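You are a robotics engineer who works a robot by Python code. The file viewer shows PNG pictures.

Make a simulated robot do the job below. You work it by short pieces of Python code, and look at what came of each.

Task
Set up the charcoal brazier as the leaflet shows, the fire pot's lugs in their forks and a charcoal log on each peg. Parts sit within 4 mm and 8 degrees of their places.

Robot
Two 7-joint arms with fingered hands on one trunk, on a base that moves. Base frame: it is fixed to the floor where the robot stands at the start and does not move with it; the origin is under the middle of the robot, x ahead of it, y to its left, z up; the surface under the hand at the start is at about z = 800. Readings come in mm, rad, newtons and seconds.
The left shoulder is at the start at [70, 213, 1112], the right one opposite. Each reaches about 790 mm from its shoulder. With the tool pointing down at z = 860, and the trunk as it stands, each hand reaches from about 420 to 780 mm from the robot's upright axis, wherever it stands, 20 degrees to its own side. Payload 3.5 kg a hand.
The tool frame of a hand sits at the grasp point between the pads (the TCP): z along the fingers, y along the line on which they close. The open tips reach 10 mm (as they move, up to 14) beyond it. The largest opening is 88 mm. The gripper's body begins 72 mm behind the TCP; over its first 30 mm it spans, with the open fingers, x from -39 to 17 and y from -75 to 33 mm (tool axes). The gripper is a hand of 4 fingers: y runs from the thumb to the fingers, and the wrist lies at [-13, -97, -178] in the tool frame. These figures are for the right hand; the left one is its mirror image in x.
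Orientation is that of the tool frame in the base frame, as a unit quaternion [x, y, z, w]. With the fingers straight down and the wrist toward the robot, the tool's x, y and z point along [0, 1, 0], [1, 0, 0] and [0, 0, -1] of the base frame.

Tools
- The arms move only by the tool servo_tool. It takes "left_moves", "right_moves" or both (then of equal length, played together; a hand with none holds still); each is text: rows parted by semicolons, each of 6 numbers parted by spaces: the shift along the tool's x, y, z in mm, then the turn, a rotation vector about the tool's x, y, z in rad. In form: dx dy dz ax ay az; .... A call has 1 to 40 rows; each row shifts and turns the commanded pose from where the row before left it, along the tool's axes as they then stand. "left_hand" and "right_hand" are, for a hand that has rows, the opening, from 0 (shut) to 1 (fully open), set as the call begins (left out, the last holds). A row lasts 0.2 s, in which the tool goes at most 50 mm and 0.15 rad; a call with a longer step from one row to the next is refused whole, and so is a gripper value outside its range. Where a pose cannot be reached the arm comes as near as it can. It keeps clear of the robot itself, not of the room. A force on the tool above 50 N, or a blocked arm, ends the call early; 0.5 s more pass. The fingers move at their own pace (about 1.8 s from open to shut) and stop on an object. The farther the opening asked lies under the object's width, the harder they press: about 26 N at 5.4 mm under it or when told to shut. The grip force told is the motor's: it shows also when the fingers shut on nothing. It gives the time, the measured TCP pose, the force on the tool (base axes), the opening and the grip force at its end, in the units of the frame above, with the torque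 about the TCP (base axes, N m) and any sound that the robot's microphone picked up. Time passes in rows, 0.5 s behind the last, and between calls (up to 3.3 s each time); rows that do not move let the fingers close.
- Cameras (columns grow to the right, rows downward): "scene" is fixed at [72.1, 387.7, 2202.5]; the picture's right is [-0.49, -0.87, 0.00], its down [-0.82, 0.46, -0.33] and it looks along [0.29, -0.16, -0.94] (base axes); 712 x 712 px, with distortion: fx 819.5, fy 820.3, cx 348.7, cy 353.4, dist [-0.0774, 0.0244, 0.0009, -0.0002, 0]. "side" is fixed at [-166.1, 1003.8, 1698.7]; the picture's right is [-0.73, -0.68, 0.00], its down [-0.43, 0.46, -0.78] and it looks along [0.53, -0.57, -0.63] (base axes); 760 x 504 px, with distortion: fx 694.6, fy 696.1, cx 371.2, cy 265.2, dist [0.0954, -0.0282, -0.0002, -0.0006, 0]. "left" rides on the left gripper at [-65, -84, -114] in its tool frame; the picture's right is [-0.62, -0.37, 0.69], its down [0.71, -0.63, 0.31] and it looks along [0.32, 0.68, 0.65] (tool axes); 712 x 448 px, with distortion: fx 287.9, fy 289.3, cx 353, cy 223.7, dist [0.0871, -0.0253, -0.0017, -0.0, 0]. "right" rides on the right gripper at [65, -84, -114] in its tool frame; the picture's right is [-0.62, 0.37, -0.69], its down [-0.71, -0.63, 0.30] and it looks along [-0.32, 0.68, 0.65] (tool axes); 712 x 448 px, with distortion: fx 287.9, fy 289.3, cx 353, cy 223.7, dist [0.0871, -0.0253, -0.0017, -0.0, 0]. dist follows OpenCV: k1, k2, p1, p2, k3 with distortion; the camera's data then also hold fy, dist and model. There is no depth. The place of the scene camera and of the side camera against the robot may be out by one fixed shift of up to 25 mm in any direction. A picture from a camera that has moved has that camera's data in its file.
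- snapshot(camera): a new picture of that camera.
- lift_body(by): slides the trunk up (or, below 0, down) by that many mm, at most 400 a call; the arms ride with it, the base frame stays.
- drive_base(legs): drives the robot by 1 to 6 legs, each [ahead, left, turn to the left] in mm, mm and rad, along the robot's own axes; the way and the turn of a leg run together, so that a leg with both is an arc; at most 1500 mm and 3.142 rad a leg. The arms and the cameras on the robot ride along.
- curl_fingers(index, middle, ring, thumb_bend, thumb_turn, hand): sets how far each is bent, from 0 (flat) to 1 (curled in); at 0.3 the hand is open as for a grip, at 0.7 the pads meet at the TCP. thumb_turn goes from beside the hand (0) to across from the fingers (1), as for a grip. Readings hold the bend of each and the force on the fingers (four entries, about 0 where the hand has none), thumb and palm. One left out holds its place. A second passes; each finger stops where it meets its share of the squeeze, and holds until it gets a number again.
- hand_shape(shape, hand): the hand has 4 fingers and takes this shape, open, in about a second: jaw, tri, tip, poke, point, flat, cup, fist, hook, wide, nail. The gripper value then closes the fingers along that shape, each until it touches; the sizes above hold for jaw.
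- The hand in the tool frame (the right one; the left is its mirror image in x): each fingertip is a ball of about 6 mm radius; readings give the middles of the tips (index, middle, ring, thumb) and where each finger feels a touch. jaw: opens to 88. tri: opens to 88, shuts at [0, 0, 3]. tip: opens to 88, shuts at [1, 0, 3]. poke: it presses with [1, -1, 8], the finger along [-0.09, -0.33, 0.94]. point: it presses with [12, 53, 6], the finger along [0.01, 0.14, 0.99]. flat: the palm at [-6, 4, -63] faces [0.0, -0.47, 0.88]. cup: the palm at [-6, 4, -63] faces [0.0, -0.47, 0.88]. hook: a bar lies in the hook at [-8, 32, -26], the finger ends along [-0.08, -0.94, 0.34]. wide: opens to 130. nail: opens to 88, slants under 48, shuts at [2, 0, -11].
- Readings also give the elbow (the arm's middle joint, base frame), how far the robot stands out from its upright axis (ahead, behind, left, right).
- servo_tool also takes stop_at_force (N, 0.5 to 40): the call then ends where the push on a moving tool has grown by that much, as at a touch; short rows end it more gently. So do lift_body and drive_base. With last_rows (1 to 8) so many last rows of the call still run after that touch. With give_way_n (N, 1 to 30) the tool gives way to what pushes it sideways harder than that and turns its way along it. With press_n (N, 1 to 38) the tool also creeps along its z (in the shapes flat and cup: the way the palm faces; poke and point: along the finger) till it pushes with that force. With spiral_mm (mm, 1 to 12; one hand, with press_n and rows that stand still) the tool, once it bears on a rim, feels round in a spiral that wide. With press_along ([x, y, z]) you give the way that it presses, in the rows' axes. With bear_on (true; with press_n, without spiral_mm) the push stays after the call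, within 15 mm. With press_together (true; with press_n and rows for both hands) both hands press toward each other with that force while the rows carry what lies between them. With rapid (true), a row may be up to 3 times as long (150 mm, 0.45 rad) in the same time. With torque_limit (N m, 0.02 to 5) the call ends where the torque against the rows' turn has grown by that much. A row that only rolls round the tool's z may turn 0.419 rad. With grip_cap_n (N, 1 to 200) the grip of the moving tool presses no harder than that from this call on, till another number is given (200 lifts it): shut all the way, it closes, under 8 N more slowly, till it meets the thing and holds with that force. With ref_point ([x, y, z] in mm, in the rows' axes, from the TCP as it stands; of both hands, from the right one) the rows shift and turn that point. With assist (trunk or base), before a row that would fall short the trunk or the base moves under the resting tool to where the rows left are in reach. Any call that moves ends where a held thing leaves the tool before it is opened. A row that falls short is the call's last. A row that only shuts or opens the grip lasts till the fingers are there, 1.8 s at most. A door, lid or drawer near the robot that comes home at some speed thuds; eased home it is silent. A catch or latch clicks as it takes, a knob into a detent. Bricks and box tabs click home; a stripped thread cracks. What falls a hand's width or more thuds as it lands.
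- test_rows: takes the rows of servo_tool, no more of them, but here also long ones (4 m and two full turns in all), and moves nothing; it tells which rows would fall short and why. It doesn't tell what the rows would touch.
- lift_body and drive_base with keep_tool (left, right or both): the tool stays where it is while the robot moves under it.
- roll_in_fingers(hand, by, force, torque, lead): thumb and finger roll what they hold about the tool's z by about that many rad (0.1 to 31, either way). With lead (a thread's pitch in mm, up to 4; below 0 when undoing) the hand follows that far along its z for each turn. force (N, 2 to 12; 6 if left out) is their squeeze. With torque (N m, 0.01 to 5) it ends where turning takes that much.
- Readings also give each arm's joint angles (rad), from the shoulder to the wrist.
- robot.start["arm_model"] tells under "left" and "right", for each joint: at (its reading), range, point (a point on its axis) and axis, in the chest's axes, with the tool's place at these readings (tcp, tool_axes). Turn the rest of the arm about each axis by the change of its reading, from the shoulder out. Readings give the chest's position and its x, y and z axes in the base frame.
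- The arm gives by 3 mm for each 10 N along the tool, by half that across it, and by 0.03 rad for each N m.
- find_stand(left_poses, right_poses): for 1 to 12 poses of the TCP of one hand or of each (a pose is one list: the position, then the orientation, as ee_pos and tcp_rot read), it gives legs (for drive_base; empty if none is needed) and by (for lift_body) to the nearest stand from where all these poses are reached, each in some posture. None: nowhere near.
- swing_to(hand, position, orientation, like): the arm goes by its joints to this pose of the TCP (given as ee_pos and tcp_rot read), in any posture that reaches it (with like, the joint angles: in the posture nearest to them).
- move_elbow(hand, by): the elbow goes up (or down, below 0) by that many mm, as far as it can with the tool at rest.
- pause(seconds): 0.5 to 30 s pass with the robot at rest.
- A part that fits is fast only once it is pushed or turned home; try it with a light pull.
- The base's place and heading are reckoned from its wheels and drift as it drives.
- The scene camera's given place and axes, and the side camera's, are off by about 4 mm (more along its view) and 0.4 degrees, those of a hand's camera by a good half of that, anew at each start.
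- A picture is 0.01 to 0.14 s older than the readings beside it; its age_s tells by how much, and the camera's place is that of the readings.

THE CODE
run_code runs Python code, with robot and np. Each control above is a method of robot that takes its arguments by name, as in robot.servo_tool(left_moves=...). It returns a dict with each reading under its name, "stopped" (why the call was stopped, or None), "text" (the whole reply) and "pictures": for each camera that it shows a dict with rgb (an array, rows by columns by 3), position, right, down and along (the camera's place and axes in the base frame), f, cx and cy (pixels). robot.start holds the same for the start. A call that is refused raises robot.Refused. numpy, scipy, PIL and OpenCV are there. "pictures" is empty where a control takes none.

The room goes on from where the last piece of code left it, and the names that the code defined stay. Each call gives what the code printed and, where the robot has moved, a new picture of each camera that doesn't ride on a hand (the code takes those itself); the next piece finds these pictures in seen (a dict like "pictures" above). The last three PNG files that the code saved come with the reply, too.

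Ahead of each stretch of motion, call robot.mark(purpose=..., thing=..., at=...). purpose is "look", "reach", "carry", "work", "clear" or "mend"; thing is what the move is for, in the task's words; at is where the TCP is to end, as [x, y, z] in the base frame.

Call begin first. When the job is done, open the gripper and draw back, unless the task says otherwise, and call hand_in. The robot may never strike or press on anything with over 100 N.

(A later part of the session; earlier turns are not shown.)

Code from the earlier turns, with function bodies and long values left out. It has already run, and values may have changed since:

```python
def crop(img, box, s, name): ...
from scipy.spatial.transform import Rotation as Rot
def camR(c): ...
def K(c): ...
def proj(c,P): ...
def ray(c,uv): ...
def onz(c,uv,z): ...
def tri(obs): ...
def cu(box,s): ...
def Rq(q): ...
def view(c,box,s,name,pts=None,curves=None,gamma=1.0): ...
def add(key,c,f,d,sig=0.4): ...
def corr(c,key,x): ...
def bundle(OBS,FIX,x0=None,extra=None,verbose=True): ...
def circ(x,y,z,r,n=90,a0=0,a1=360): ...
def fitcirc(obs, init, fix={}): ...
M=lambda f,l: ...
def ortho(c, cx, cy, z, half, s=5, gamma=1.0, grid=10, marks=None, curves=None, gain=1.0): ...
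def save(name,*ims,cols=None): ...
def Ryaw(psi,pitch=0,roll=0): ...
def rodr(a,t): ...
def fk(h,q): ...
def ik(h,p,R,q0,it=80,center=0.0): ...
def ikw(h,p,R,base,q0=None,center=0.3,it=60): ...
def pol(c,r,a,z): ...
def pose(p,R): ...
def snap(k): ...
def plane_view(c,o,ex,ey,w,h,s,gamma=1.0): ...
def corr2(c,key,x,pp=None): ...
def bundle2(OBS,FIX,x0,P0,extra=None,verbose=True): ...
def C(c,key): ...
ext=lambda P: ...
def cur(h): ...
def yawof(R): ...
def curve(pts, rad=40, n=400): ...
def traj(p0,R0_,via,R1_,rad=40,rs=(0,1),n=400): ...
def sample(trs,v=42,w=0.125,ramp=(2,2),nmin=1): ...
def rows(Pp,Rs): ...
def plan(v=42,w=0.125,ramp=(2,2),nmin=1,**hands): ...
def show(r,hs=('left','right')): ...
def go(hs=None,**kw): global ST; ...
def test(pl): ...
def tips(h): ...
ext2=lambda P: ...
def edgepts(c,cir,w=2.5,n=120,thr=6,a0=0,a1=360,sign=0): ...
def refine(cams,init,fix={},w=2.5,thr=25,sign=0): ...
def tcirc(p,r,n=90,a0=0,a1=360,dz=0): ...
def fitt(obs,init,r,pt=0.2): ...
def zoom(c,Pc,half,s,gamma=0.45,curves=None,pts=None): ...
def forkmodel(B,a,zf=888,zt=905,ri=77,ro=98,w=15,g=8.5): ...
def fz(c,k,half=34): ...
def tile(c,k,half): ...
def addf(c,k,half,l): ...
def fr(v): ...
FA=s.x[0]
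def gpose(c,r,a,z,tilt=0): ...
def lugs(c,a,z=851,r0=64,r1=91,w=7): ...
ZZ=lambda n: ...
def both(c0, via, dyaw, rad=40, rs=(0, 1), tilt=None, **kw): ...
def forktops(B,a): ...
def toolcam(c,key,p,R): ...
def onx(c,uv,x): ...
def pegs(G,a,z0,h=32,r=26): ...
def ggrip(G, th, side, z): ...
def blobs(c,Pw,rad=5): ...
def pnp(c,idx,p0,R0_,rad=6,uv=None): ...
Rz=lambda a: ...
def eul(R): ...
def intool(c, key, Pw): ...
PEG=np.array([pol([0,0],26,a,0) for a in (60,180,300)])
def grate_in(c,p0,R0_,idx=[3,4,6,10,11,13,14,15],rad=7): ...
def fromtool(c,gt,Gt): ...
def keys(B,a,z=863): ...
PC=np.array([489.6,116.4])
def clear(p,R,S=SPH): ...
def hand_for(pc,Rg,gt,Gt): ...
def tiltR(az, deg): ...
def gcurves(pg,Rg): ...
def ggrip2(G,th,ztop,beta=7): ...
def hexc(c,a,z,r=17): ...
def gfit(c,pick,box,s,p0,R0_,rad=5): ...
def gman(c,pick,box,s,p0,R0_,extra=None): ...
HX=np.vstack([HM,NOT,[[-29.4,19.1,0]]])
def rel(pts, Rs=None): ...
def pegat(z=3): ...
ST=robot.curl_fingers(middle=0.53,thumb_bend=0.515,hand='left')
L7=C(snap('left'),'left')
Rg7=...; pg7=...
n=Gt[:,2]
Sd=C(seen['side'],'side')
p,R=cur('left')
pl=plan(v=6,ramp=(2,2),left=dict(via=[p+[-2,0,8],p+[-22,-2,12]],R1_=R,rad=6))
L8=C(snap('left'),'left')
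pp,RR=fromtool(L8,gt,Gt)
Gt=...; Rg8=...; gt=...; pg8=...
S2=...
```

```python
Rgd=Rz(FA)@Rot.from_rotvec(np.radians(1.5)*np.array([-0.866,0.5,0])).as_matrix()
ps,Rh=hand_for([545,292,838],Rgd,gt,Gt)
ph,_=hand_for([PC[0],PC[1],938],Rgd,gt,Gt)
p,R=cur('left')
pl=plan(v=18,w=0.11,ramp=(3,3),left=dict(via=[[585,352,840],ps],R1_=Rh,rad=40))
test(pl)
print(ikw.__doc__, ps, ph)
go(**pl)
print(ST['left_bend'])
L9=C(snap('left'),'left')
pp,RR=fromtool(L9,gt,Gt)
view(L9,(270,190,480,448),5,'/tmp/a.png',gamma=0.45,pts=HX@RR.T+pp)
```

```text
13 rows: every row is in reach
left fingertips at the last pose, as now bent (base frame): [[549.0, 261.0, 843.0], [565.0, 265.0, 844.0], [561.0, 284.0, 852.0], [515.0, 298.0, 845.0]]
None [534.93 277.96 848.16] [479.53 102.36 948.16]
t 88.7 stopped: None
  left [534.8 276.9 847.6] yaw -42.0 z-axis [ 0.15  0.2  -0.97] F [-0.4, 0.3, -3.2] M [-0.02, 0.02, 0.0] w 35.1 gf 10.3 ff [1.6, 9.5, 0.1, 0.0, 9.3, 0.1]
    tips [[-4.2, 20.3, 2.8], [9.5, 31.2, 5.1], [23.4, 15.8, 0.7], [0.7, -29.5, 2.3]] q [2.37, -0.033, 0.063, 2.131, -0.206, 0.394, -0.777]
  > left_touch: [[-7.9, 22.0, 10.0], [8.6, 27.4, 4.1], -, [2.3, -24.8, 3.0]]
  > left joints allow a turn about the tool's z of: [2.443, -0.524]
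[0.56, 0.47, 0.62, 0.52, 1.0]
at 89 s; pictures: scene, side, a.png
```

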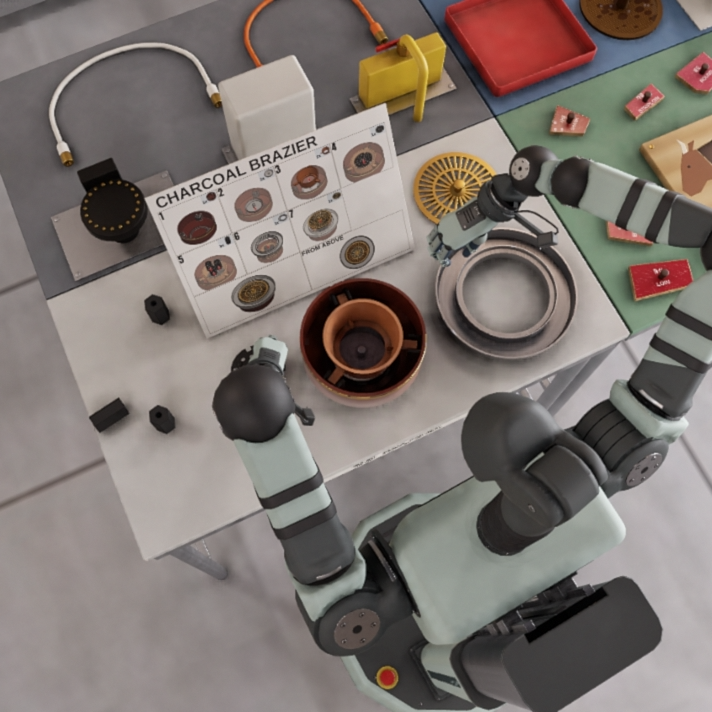

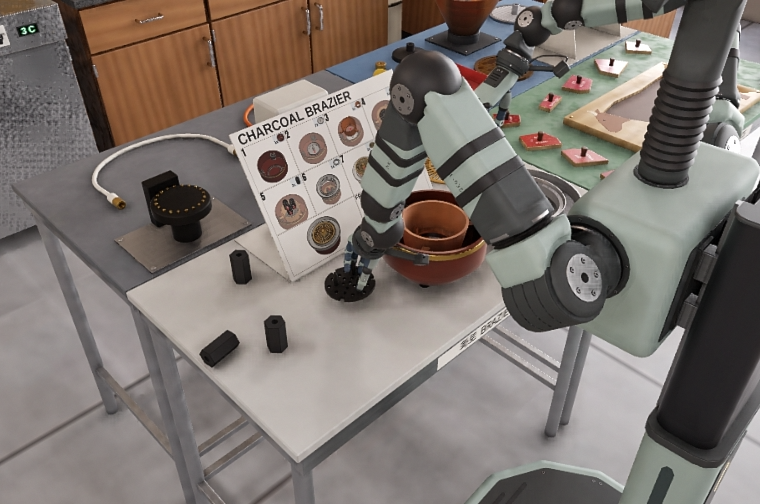

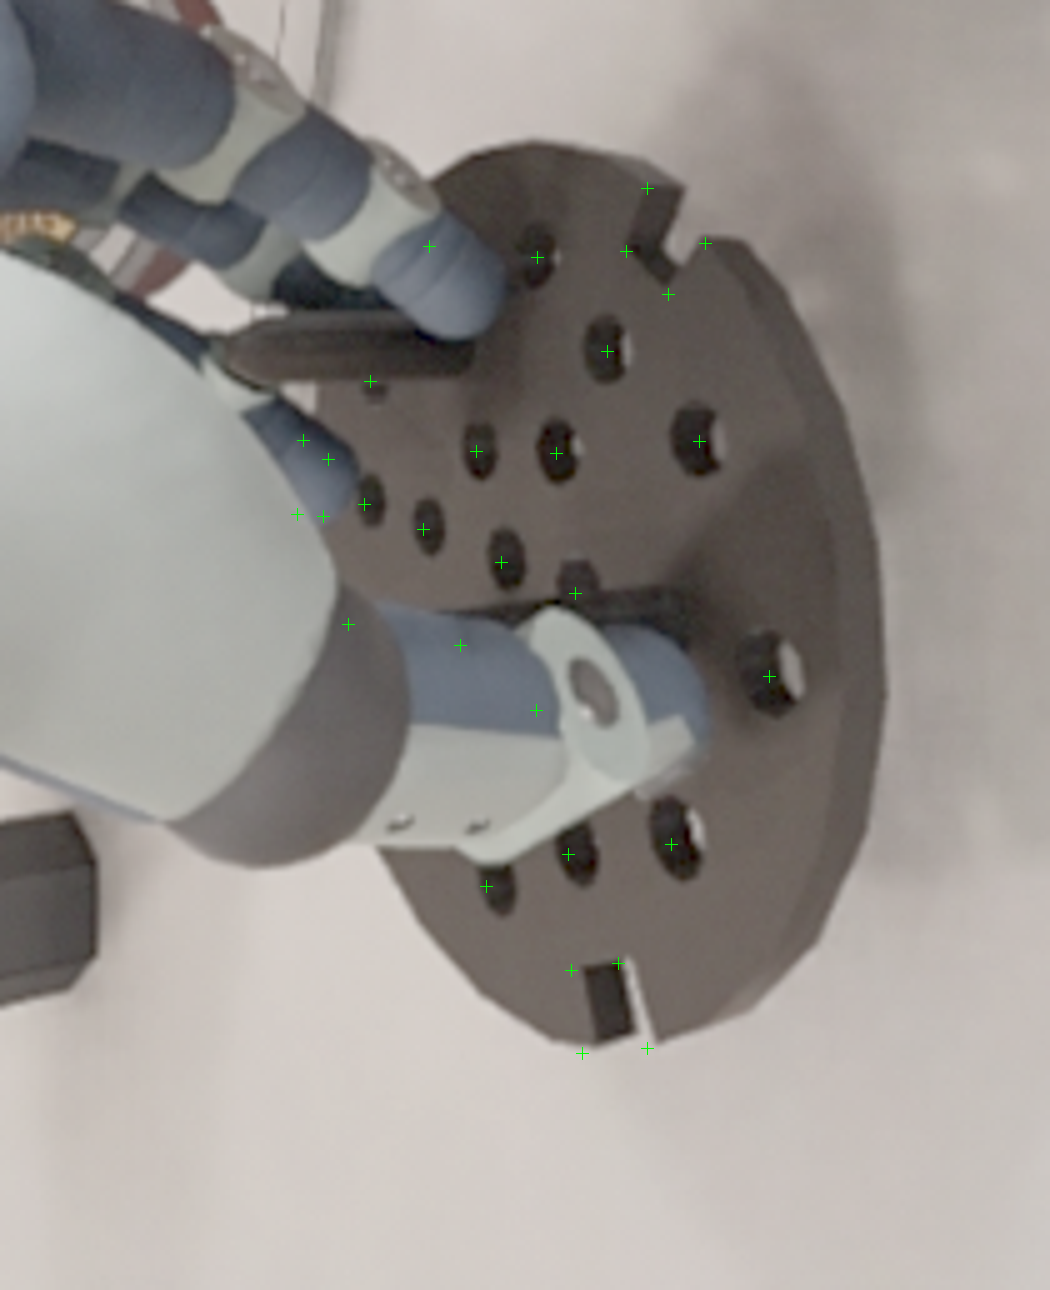

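```python
pg9,Rg9,gt,Gt=gman(L9,{13:(537,256),14:(607,349),10:(559,451),6:(480,450),4:(429,526),7:(506,558),22:(582,966),21:(590,1047),24:(655,1042),16:(772,674),15:(700,439),29:(678,838)},(270,190),5,pp,RR)
print(pegat())
Rgd=Rz(FA)@Rot.from_rotvec(np.radians(1.5)*np.array([-0.866,0.5,0])).as_matrix()
ph,Rh=hand_for([PC[0],PC[1],903],Rgd,gt,Gt)
p,R=cur('left')
zt=ph[2]+44
pl=plan(v=26,w=0.11,ramp=(3,4),left=dict(via=[[p[0],p[1],zt],[ph[0],ph[1],zt],ph],R1_=Rh,rad=24))
test(pl)
Pp,Rs=traj(p,R,[[p[0],p[1],zt],[ph[0],ph[1],zt],ph],Rh,24)
gc=Pp+Rs.apply(gt); r=np.hypot(*(gc[:,:2]-PC).T)
m=(r<104.4+47.5+4)&(r>10); print('lowest grate bottom over the rims',gc[m,2].min()-6-2)
print(clear(ph-[0,0,36],Rh,S2))
```

```text
grate [546.  291.4 837.4] [-4.19  1.12 -2.02] rms 0.19 | in tool [13.8 -1.4 14.8] normal [ 0.29 -0.03 -0.96]
pegs in tool [[38.4, -4.9, 22.4], [-1.6, -22.0, 10.8], [4.6, 22.6, 11.3]]
[[ 44.3  -5.5   3. ]
 [  0.8 -22.2   3. ]
 [  7.1  22.4   3. ]]
16 rows: every row is in reach
left fingertips at the last pose, as now bent (base frame): [[493.0, 87.0, 909.0], [510.0, 91.0, 910.0], [506.0, 110.0, 918.0], [459.0, 124.0, 912.0]]
lowest grate bottom over the rims 936.0752420680504
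[13.5 10.4  7.6  4.2 12.7  9.6  8.5 12.8 15.6  9.3  3.1  3.7 29.1 24.8 21.  25.5]
at 89 s; pictures: scene, side
```

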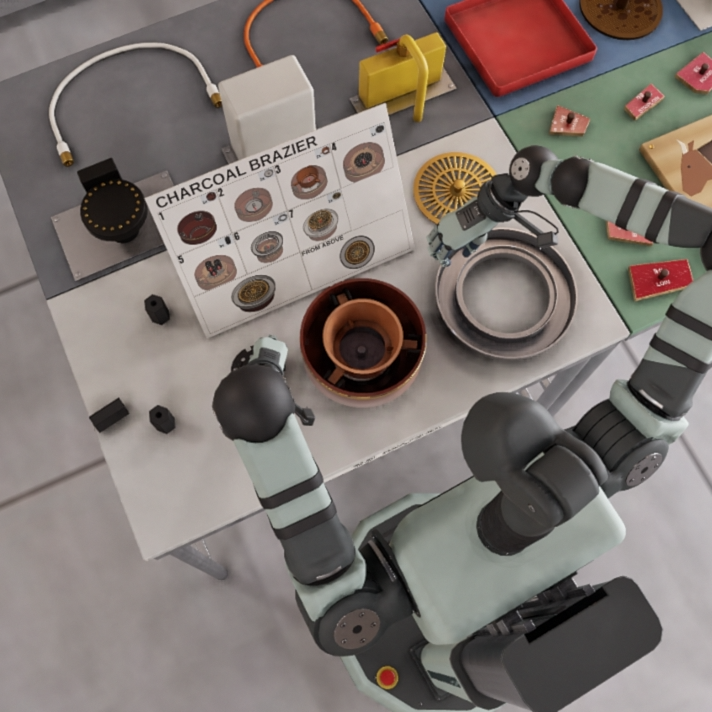

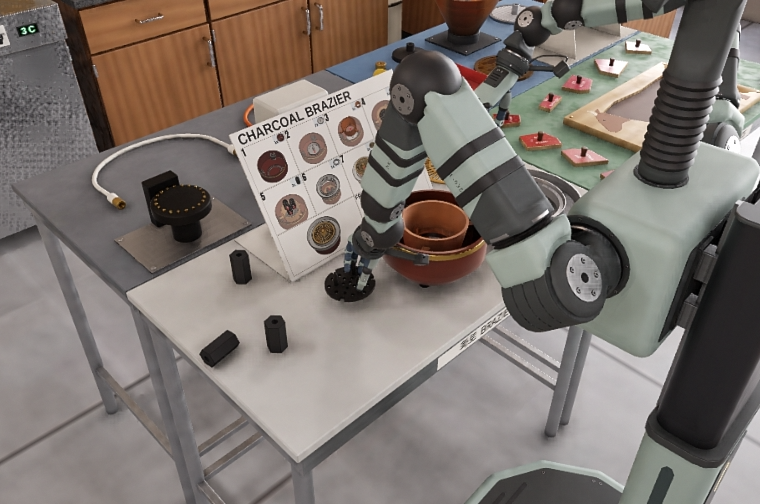

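```python
go(**pl)
L10=C(snap('left'),'left'); R10=C(snap('right'),'right')
pp,RR=fromtool(L10,gt,Gt); print(pp,eul(RR))
rimc=[circ(PC[0],PC[1],917,61),circ(PC[0],PC[1],917,65.5)]
view(L10,(230,140,540,448),4,'/tmp/a.png',gamma=0.5,pts=HX@RR.T+pp,curves=rimc+keys(PC,FA,861))
save('/tmp/b.png',zoom(R10,[PC[0],PC[1],900],100,5,0.5,curves=rimc+keys(PC,FA,861)+gcurves(pp,RR)))
```

```text
t 92.2 stopped: None
  left [479.4 101.4 913.8] yaw -41.9 z-axis [ 0.16  0.21 -0.96] F [0.1, -0.2, -3.0] M [-0.08, 0.05, -0.02] w 35.9 gf 9.9 ff [2.1, 9.6, 0.0, 0.0, 9.2, 0.1]
    tips [[-4.4, 21.5, 3.8], [9.5, 31.2, 5.1], [23.4, 15.8, 0.7], [0.7, -29.5, 2.3]] q [2.52, -0.197, 0.796, 2.094, 0.489, 0.208, -0.229]
  > left_touch: [[-8.5, 24.1, 10.7], [9.9, 28.3, 5.0], -, [0.9, -25.6, 3.8]]
  > left joints allow a turn about the tool's z of: [2.094, 0.0]
[491.97 116.42 902.9 ] [-4.08  0.92 -1.27]
at 92 s; pictures: scene, side, a.png, z.png, b.png
```

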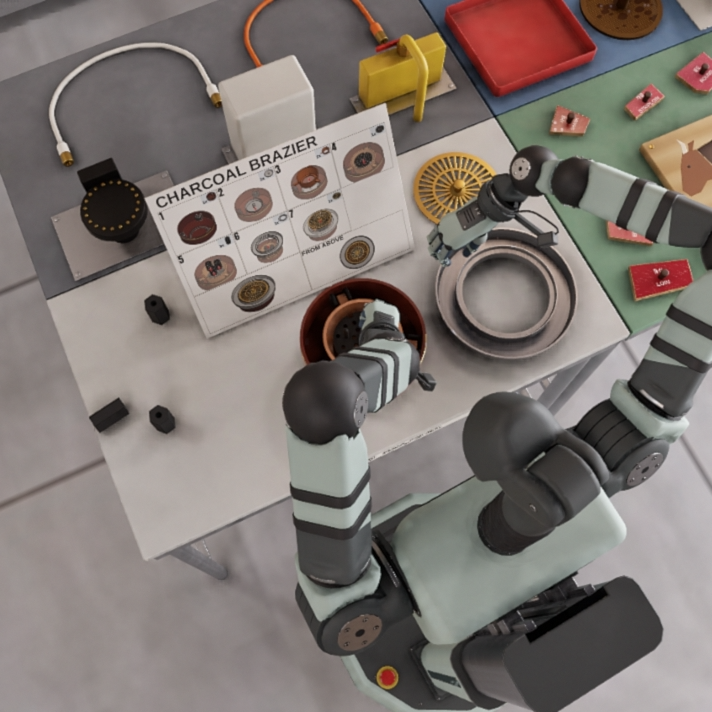

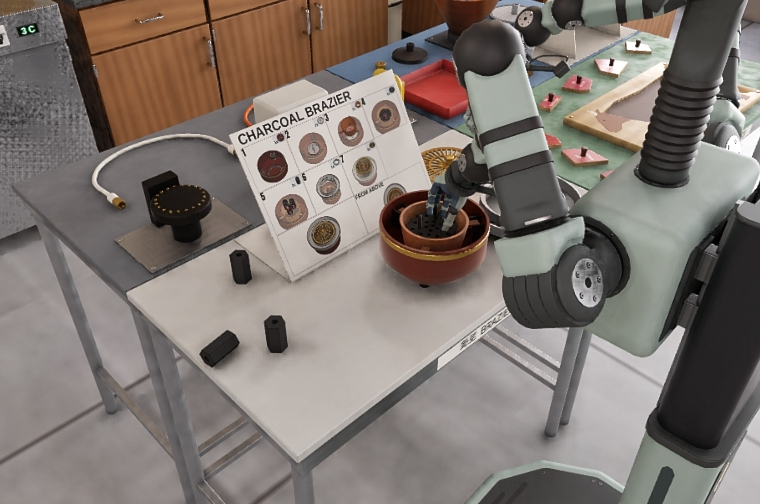

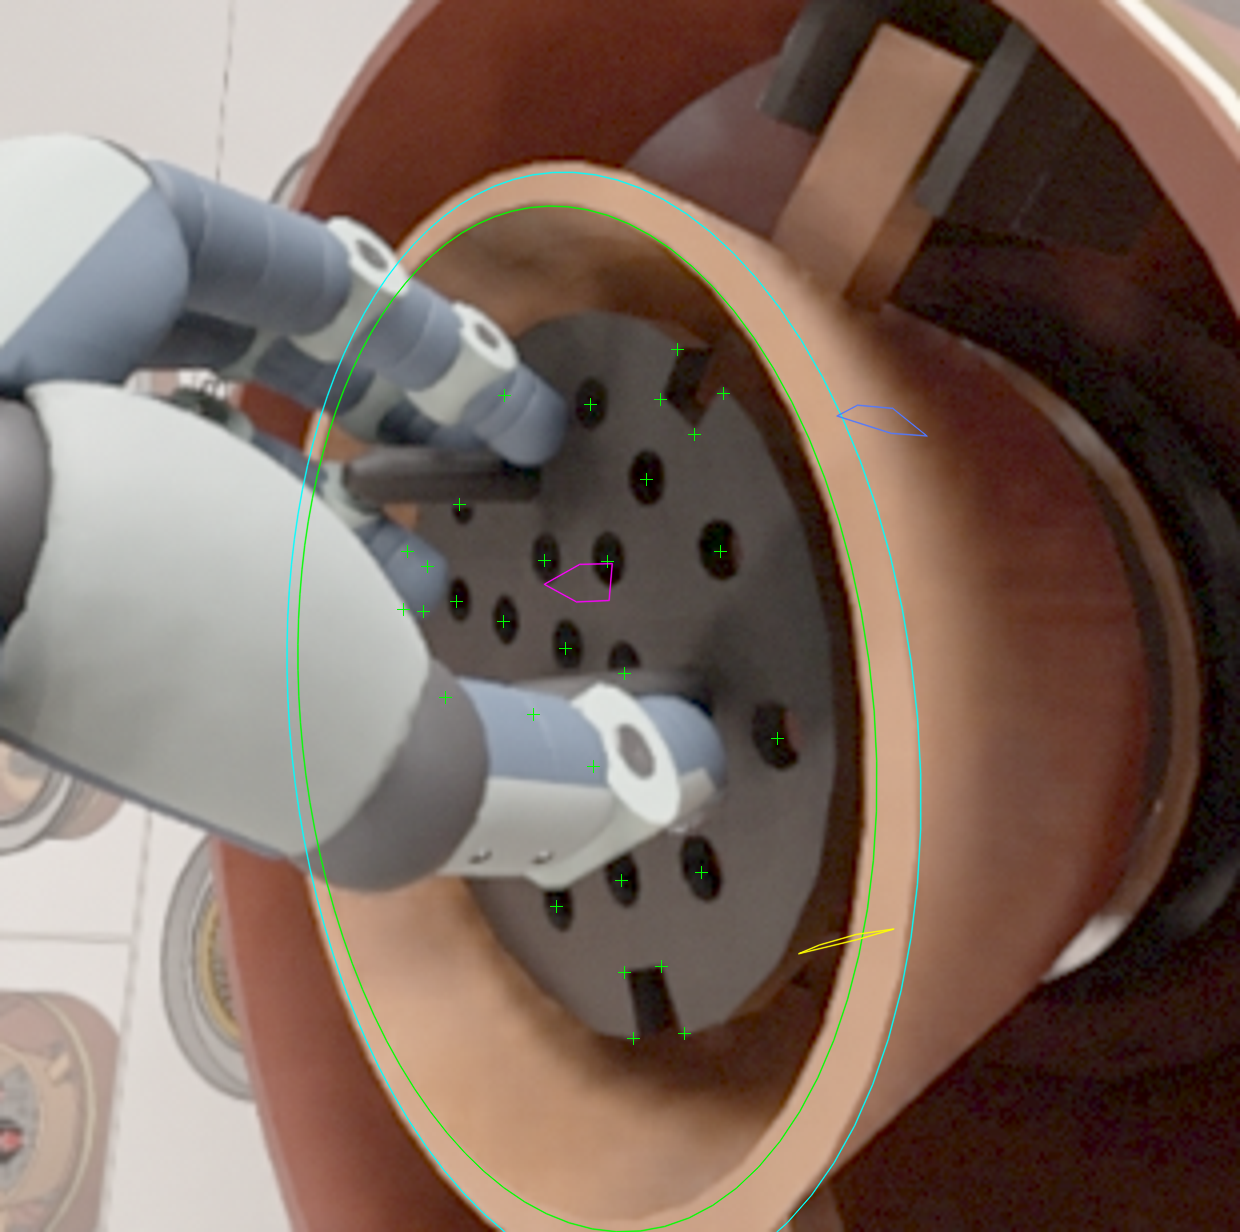

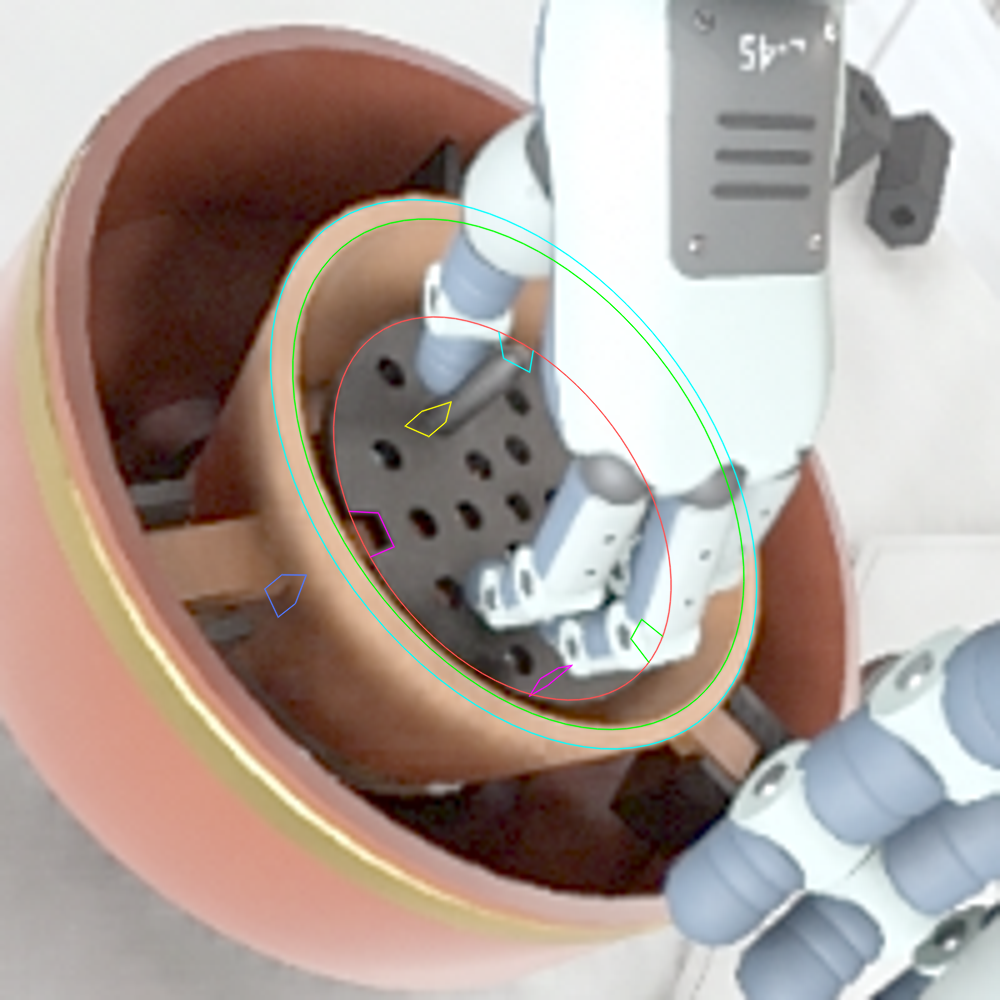

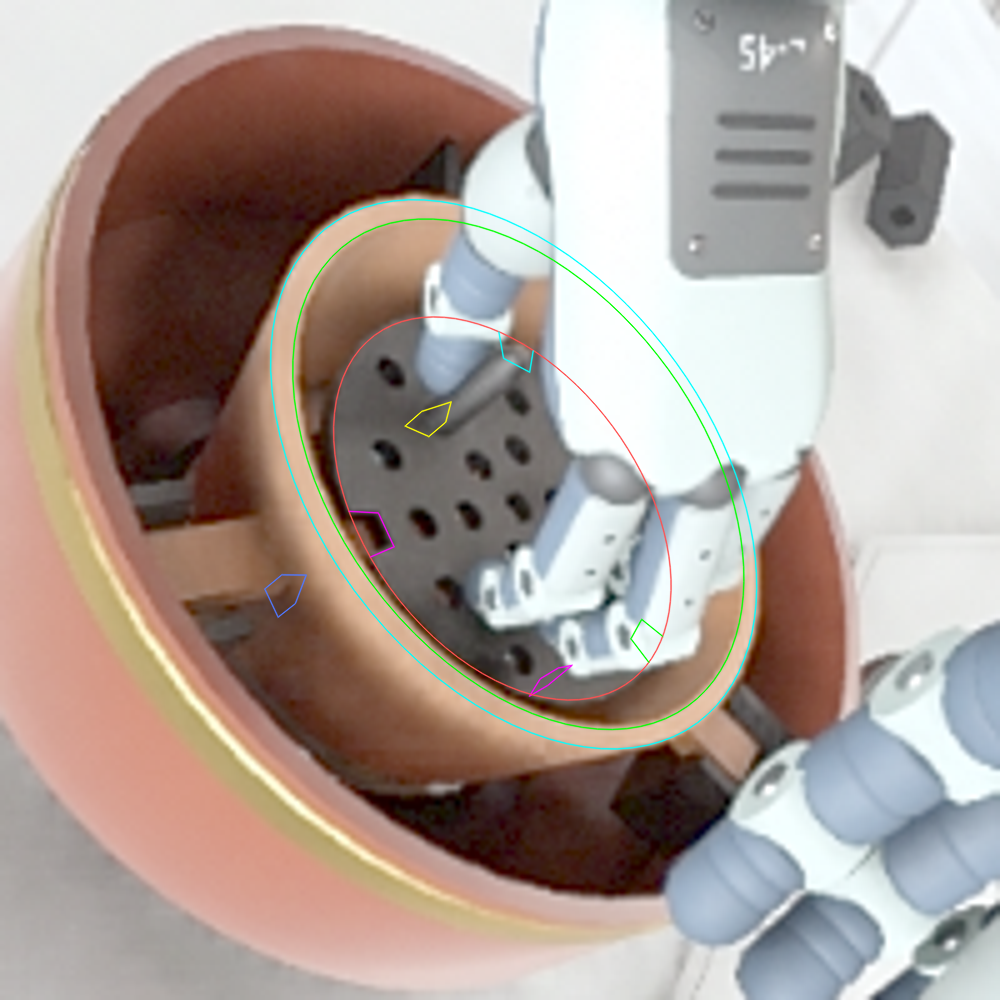

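```python
pg10,Rg10,gt,Gt=gman(L10,{13:(591,404),14:(647,477),10:(608,558),6:(545,560),4:(505,620),7:(568,646),1:(459,599),22:(629,971),16:(778,737),15:(720,549),29:(703,868)},(230,140),4,pp,RR)
view(L10,(280,160,480,448),5,'/tmp/a.png',gamma=0.6)
```

```text
grate [491.9 116.2 902.6] [-3.96  1.4  -1.65] rms 0.24 | in tool [13.5 -1.4 15.1] normal [ 0.3  -0.03 -0.95]
pegs in tool [[38.1, -4.9, 22.9], [-1.9, -21.9, 10.9], [4.4, 22.7, 11.5]]
at 92 s; pictures: a.png
```

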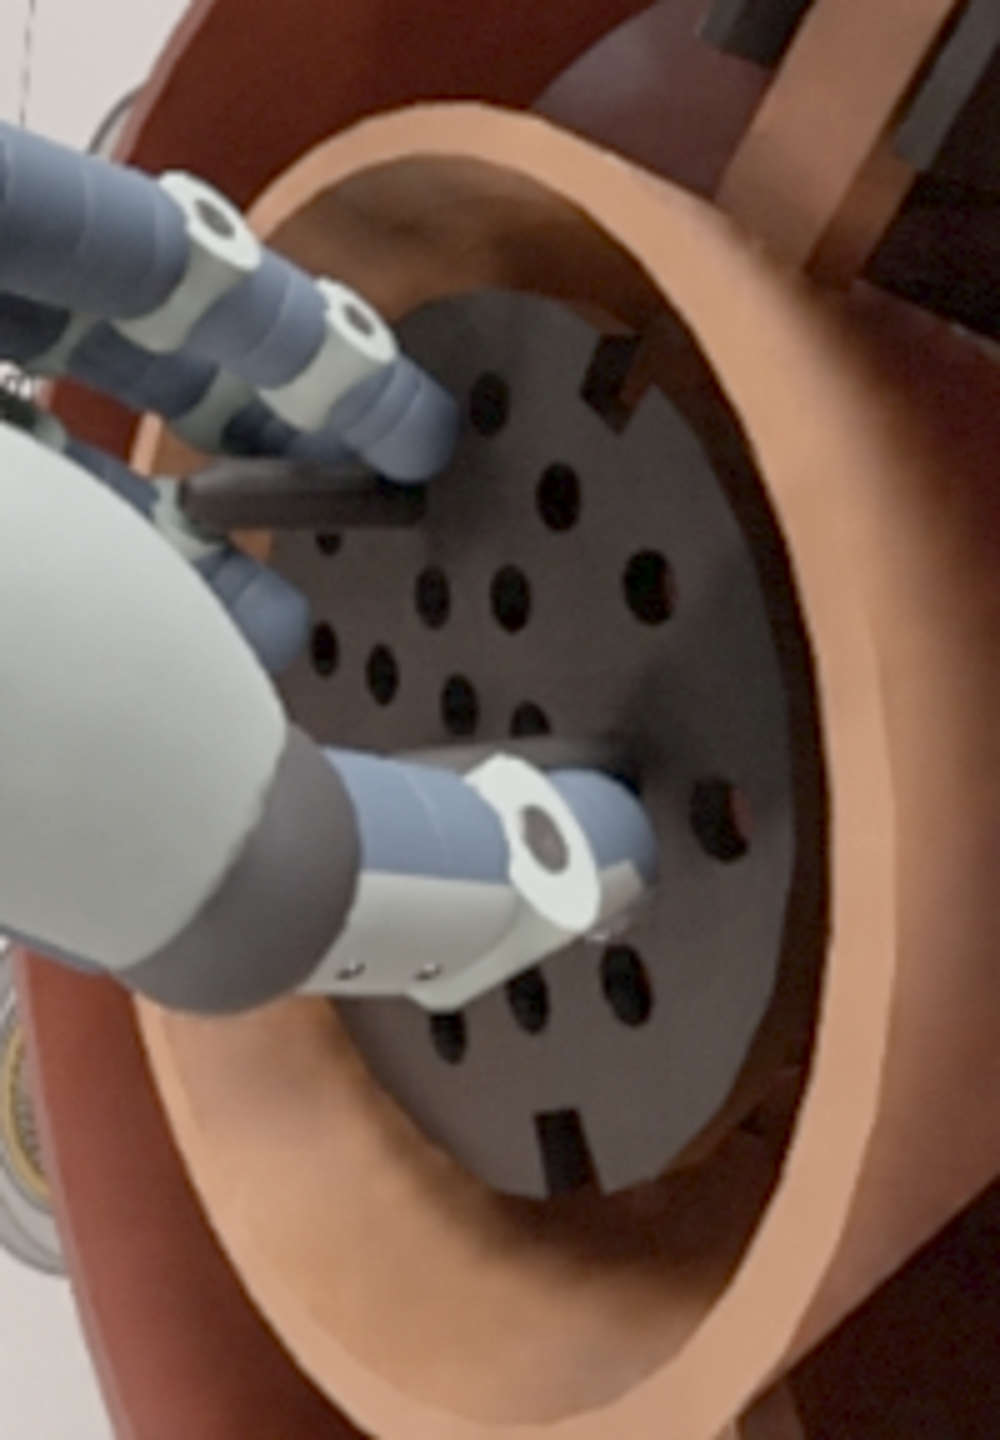

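```python
f=cu((280,160),5)
inn=M(f,[(440,152),(520,168),(600,225),(690,340),(770,510),(818,690),(833,860),(820,1020),(780,1170),(700,1310),(600,1402),(520,1425),(350,178),(280,226)])
out=M(f,[(460,101),(360,119),(270,190),(570,130),(893,780),(890,990),(845,1210),(150,1060),(200,1200),(290,1365)])
for nm,uv,r in(('inner',inn,61),('outer',out,65.5)):
    print(nm,fitcirc([(L10,uv)],[490,116,917,r],{}), fitcirc([(L10,uv)],[490,116,917,r],{2:917}), fitcirc([(L10,uv)],[490,116,917,r],{3:r}))
u=proj(R10,[PC[0],PC[1],900])[0]; box=(int(u[0]-100),int(u[1]-100)); f=cu(box,5)
pk={16:(392,373),15:(388,455),14:(423,522),10:(469,515),11:(479,464),7:(519,507),9:(518,450),12:(518,403),3:(517,661)}
idx=list(pk); uv=M(f,[pk[i] for i in idx])
for z in(902.6,):
    Q=onz(R10,uv,z); m=HX[idx]@Rg10.T; print('grate in right cam',(Q-m).mean(0),(Q-m).std(0))
print('rim right',refine([(R10,170,400)],[PC[0],PC[1],917,61],fix={2:917}),refine([(R10,100,200)],[PC[0],PC[1],917,65.5],fix={2:917,3:65.5}))
view(R10,(box[0]+40,box[1]+25,box[0]+170,box[1]+165),8,'/tmp/a.png',gamma=0.6,pts=HX@Rg10.T+pg10)
```

```text
inner (array([1306.87,  294.03,  348.05,  438.04]), np.float64(0.7150473060209124)) (array([490.79, 115.83, 917.  ,  60.79]), np.float64(0.7150484664799596)) (array([491.23, 115.93, 916.69,  61.  ]), np.float64(0.7150484517244122))
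outer (array([479.59, 113.23, 925.16,  60.81]), np.float64(0.6546945649597564)) (array([491.34, 115.78, 917.  ,  66.74]), np.float64(0.6546947026077021)) (array([488.88, 115.25, 918.71,  65.5 ]), np.float64(0.6546946499338201))
grate in right cam [492.   117.1  902.15] [0.4  0.8  0.56]
rim right (array([489.79, 117.09, 917.  ,  60.61]), np.float64(0.19), [111]) (array([489.25, 116.94, 917.  ,  65.5 ]), np.float64(0.36), [81])
at 92 s; pictures: a.png
```

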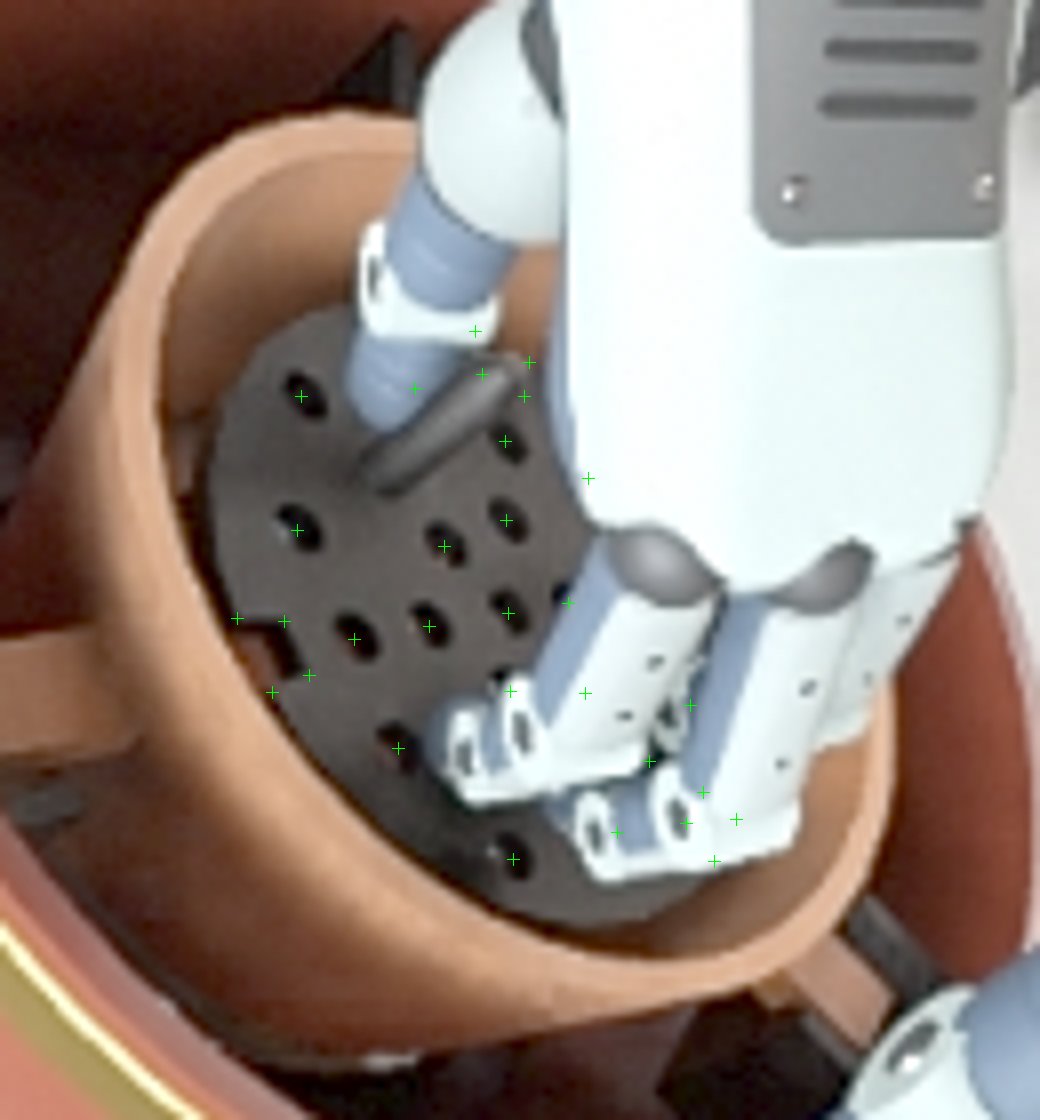

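```python
p,R=cur('left')
off=np.array([-1.8,-0.2,0])
zs=[3,8,13,17,20.5,23.5,26.5,29.5,32,34.5,36.5,38.5]
pts=[p+off*min(1,(i+1)/2)-[0,0,z] for i,z in enumerate(zs)]
go(left_moves=rel(pts),stop_at_force=2.2)
L11=C(snap('left'),'left'); R11=C(snap('right'),'right')
pp,RR=fromtool(L11,gt,Gt); print(pp,eul(RR))
view(L11,(280,160,480,448),5,'/tmp/a.png',gamma=0.5,pts=HX@RR.T+pp,curves=keys(PC,FA,861))
view(R11,(box[0]+30,box[1]+25,box[0]+170,box[1]+165),8,'/tmp/b.png',gamma=0.5,pts=HX@RR.T+pp,curves=keys(PC,FA,861))
```

```text
t 95.0 stopped: stopped in row 12 (left hand): the force on the tool changed by as much as was asked; the commanded pose now lies on the row's line, as far along as the tool got
  left [478.2 102.4 878.6] yaw -41.8 z-axis [ 0.15  0.22 -0.96] F [-0.1, 0.2, -1.6] M [0.02, 0.01, 0.0] w 34.8 gf 9.4 ff [0.0, 9.6, 0.0, 0.0, 9.6, 0.0]
    tips [[-4.7, 19.8, 2.5], [9.5, 31.2, 5.1], [23.4, 15.8, 0.7], [0.7, -29.5, 2.3]] q [2.396, -0.22, 0.792, 2.079, 0.545, 0.309, -0.23]
  > left_touch: [-, [9.0, 27.1, 5.0], -, [0.7, -25.2, 2.6]]
  > left joints allow a turn about the tool's z of: [1.92, 0.0]
  > stopped in row 12 (left hand): the force on the tool changed by as much as was asked; the commanded pose now lies on the row's line, as far along as the tool got
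[489.06 115.43 866.99] [-3.99  1.42 -1.54]
at 95 s; pictures: scene, side, a.png, b.png
```

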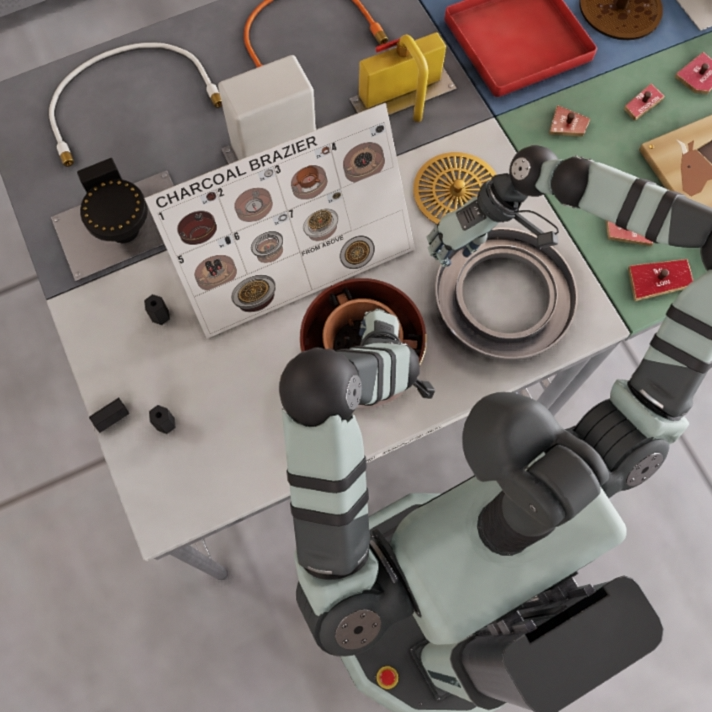

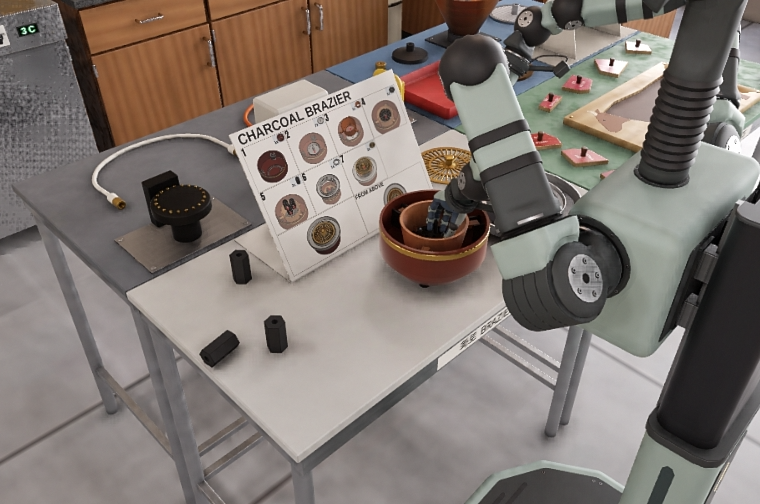

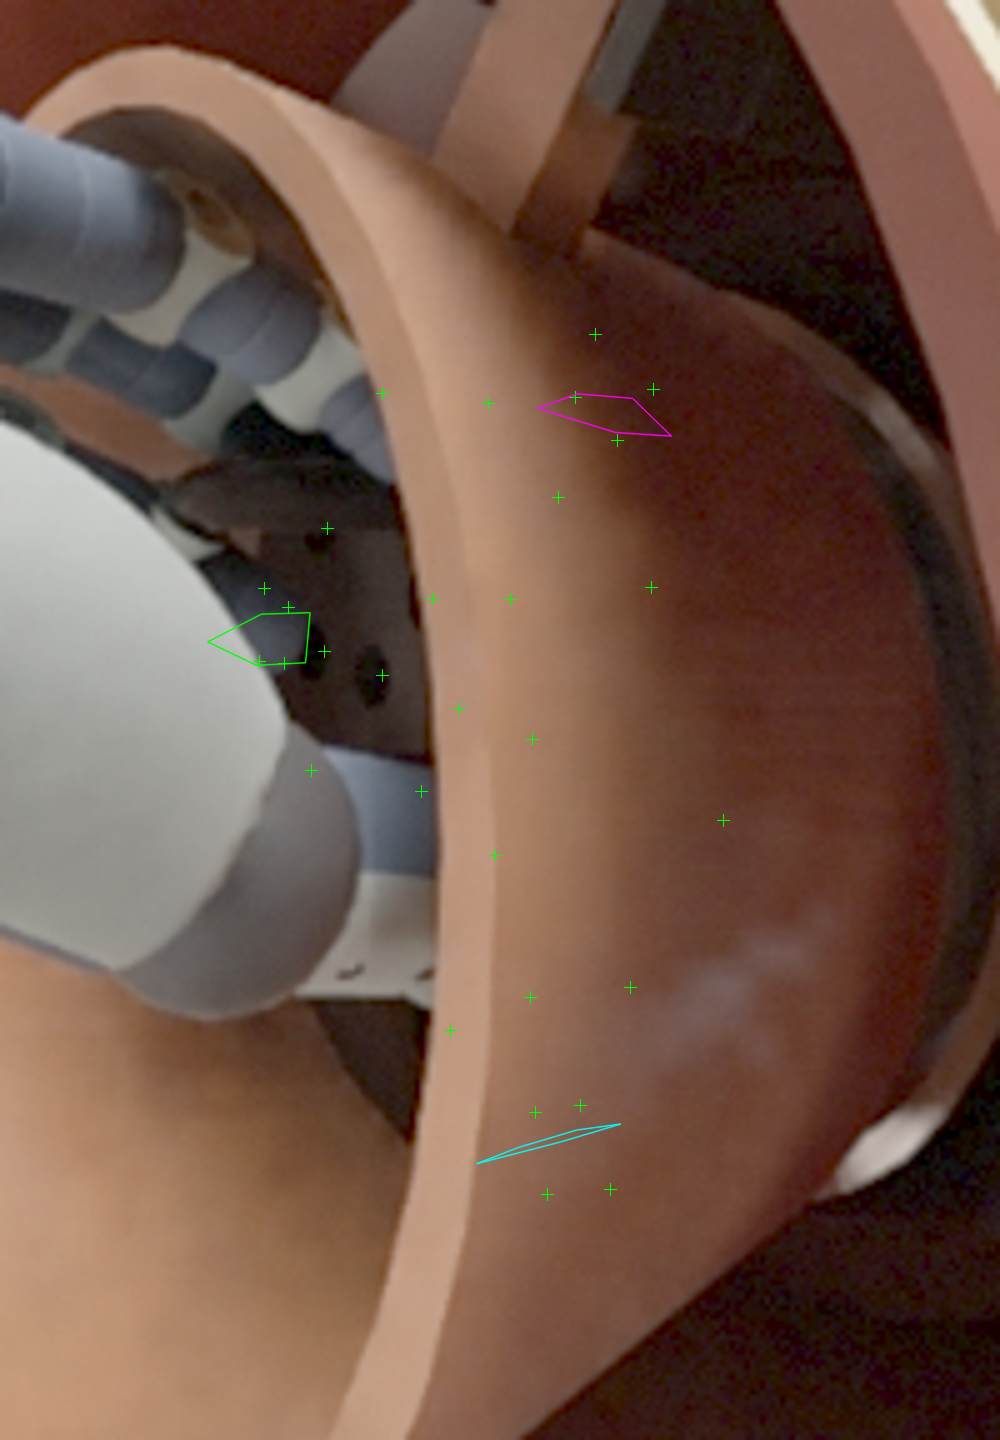

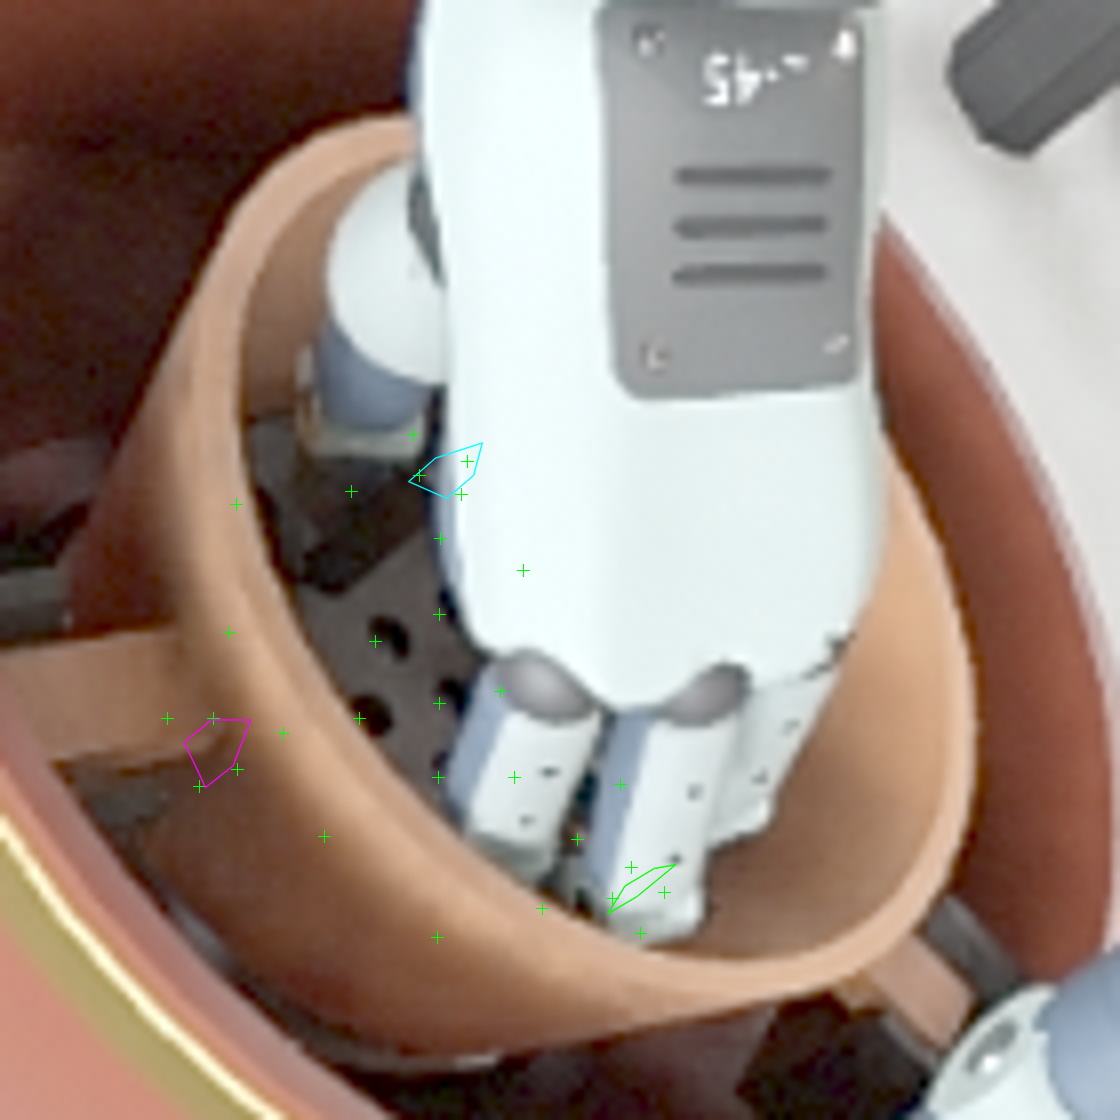

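```python
p,R=cur('left')
robot.mark(purpose='clear',thing='grate',at=[float(p[0]),float(p[1]),955.])
ST=robot.curl_fingers(middle=0.435,thumb_bend=0.455,hand='left'); show(ST,['left'])
if max(ST['left_finger forces'])<1.0:
    p,R=cur('left')
    pl=plan(v=22,ramp=(3,1),left=dict(via=[p+[0,0,32],p+[4,8,78]],R1_=Ryaw(-42,pitch=1,roll=6),rs=(0.4,1),rad=10))
    go(**pl)
    L12=C(snap('left'),'left'); R12=C(snap('right'),'right')
    pp=np.array([PC[0],PC[1],867]); RR=Rz(FA)
    cv=keys(PC,FA,861)+pegs(PC,FA,867)
    save('/tmp/a.png',zoom(L12,pp,90,5,0.5,pts=HX@RR.T+pp,curves=cv),zoom(R12,pp+[0,0,20],75,6,0.5,pts=HX@RR.T+pp,curves=cv))
```

```text
t 96.3 stopped: None
  left [477.9 102.7 878.8] yaw -41.7 z-axis [ 0.16  0.21 -0.96] F [-1.5, 1.0, 0.6] M [-0.05, -0.04, -0.02] w 42.1 gf 1.2 ff [0.0, 2.5, 0.0, 0.1, 0.0, 0.1]
    tips [[-4.7, 19.8, 2.5], [10.7, 32.9, 4.1], [23.4, 15.8, 0.7], [3.6, -35.8, 3.8]] q [2.396, -0.22, 0.792, 2.08, 0.545, 0.312, -0.23]
  > left_mean force: [-0.61, 1.05, -0.02]
  > left_touch: [-, [7.0, 54.5, -31.0], -, -]
  > right_mean force: [-0.3, 0.09, -0.15]
at 96 s; pictures: scene, side
```

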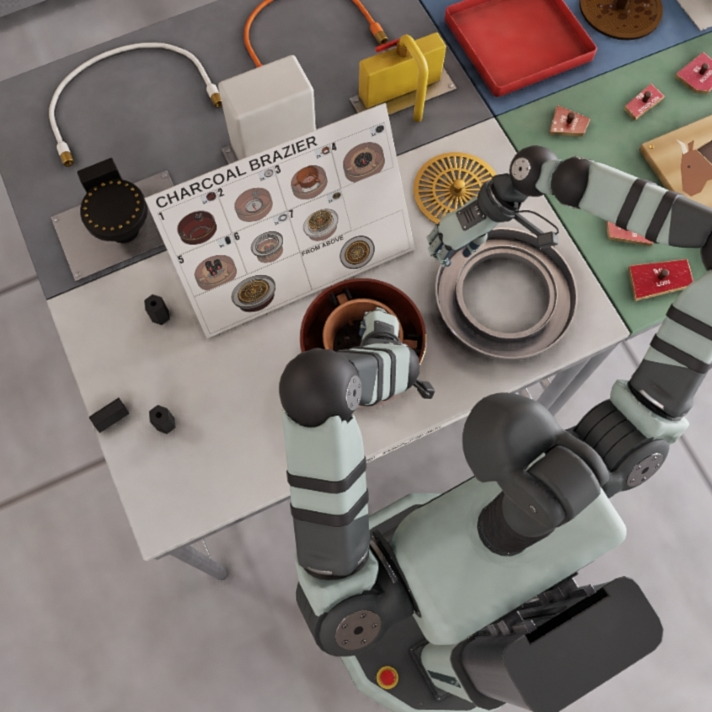

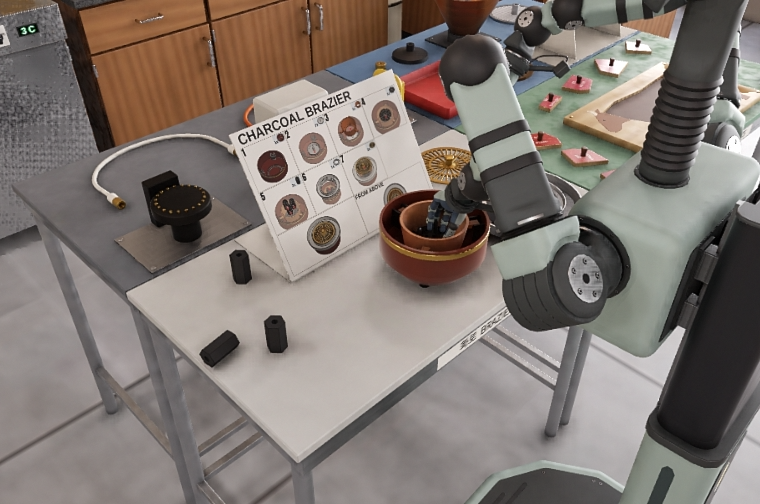

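```python
p,R=cur('left')
pl=plan(v=20,ramp=(4,1),left=dict(via=[p+[0,0,32],p+[2,8,78]],R1_=Ryaw(-42,pitch=1,roll=6),rs=(0.4,1),rad=10))
go(**pl)
L12=C(snap('left'),'left'); R12=C(snap('right'),'right')
pp=np.array([PC[0],PC[1],867]); RR=Rz(FA)
cv=keys(PC,FA,861)+pegs(PC,FA,867)
save('/tmp/a.png',zoom(L12,pp,90,5,0.5,pts=HX@RR.T+pp,curves=cv),zoom(R12,pp+[0,0,20],75,6,0.5,pts=HX@RR.T+pp,curves=cv))
```

```text
t 98.2 stopped: None
  left [480.2 111.6 957.1] yaw -42.1 z-axis [ 0.06  0.1  -0.99] F [0.2, 0.7, 0.2] M [-0.04, 0.01, 0.01] w 40.7 gf 0.1 ff [0.0, 0.1, 0.0, 0.0, 0.0, 0.0]
    tips [[-4.7, 19.8, 2.5], [10.3, 34.4, 3.3], [23.4, 15.8, 0.7], [4.4, -33.8, 2.7]] q [2.538, 0.047, 0.827, 2.103, 0.44, 0.068, -0.342]
  > left joints allow a turn about the tool's z of: [2.443, -0.698]
at 98 s; pictures: scene, side, z.png, a.png
```

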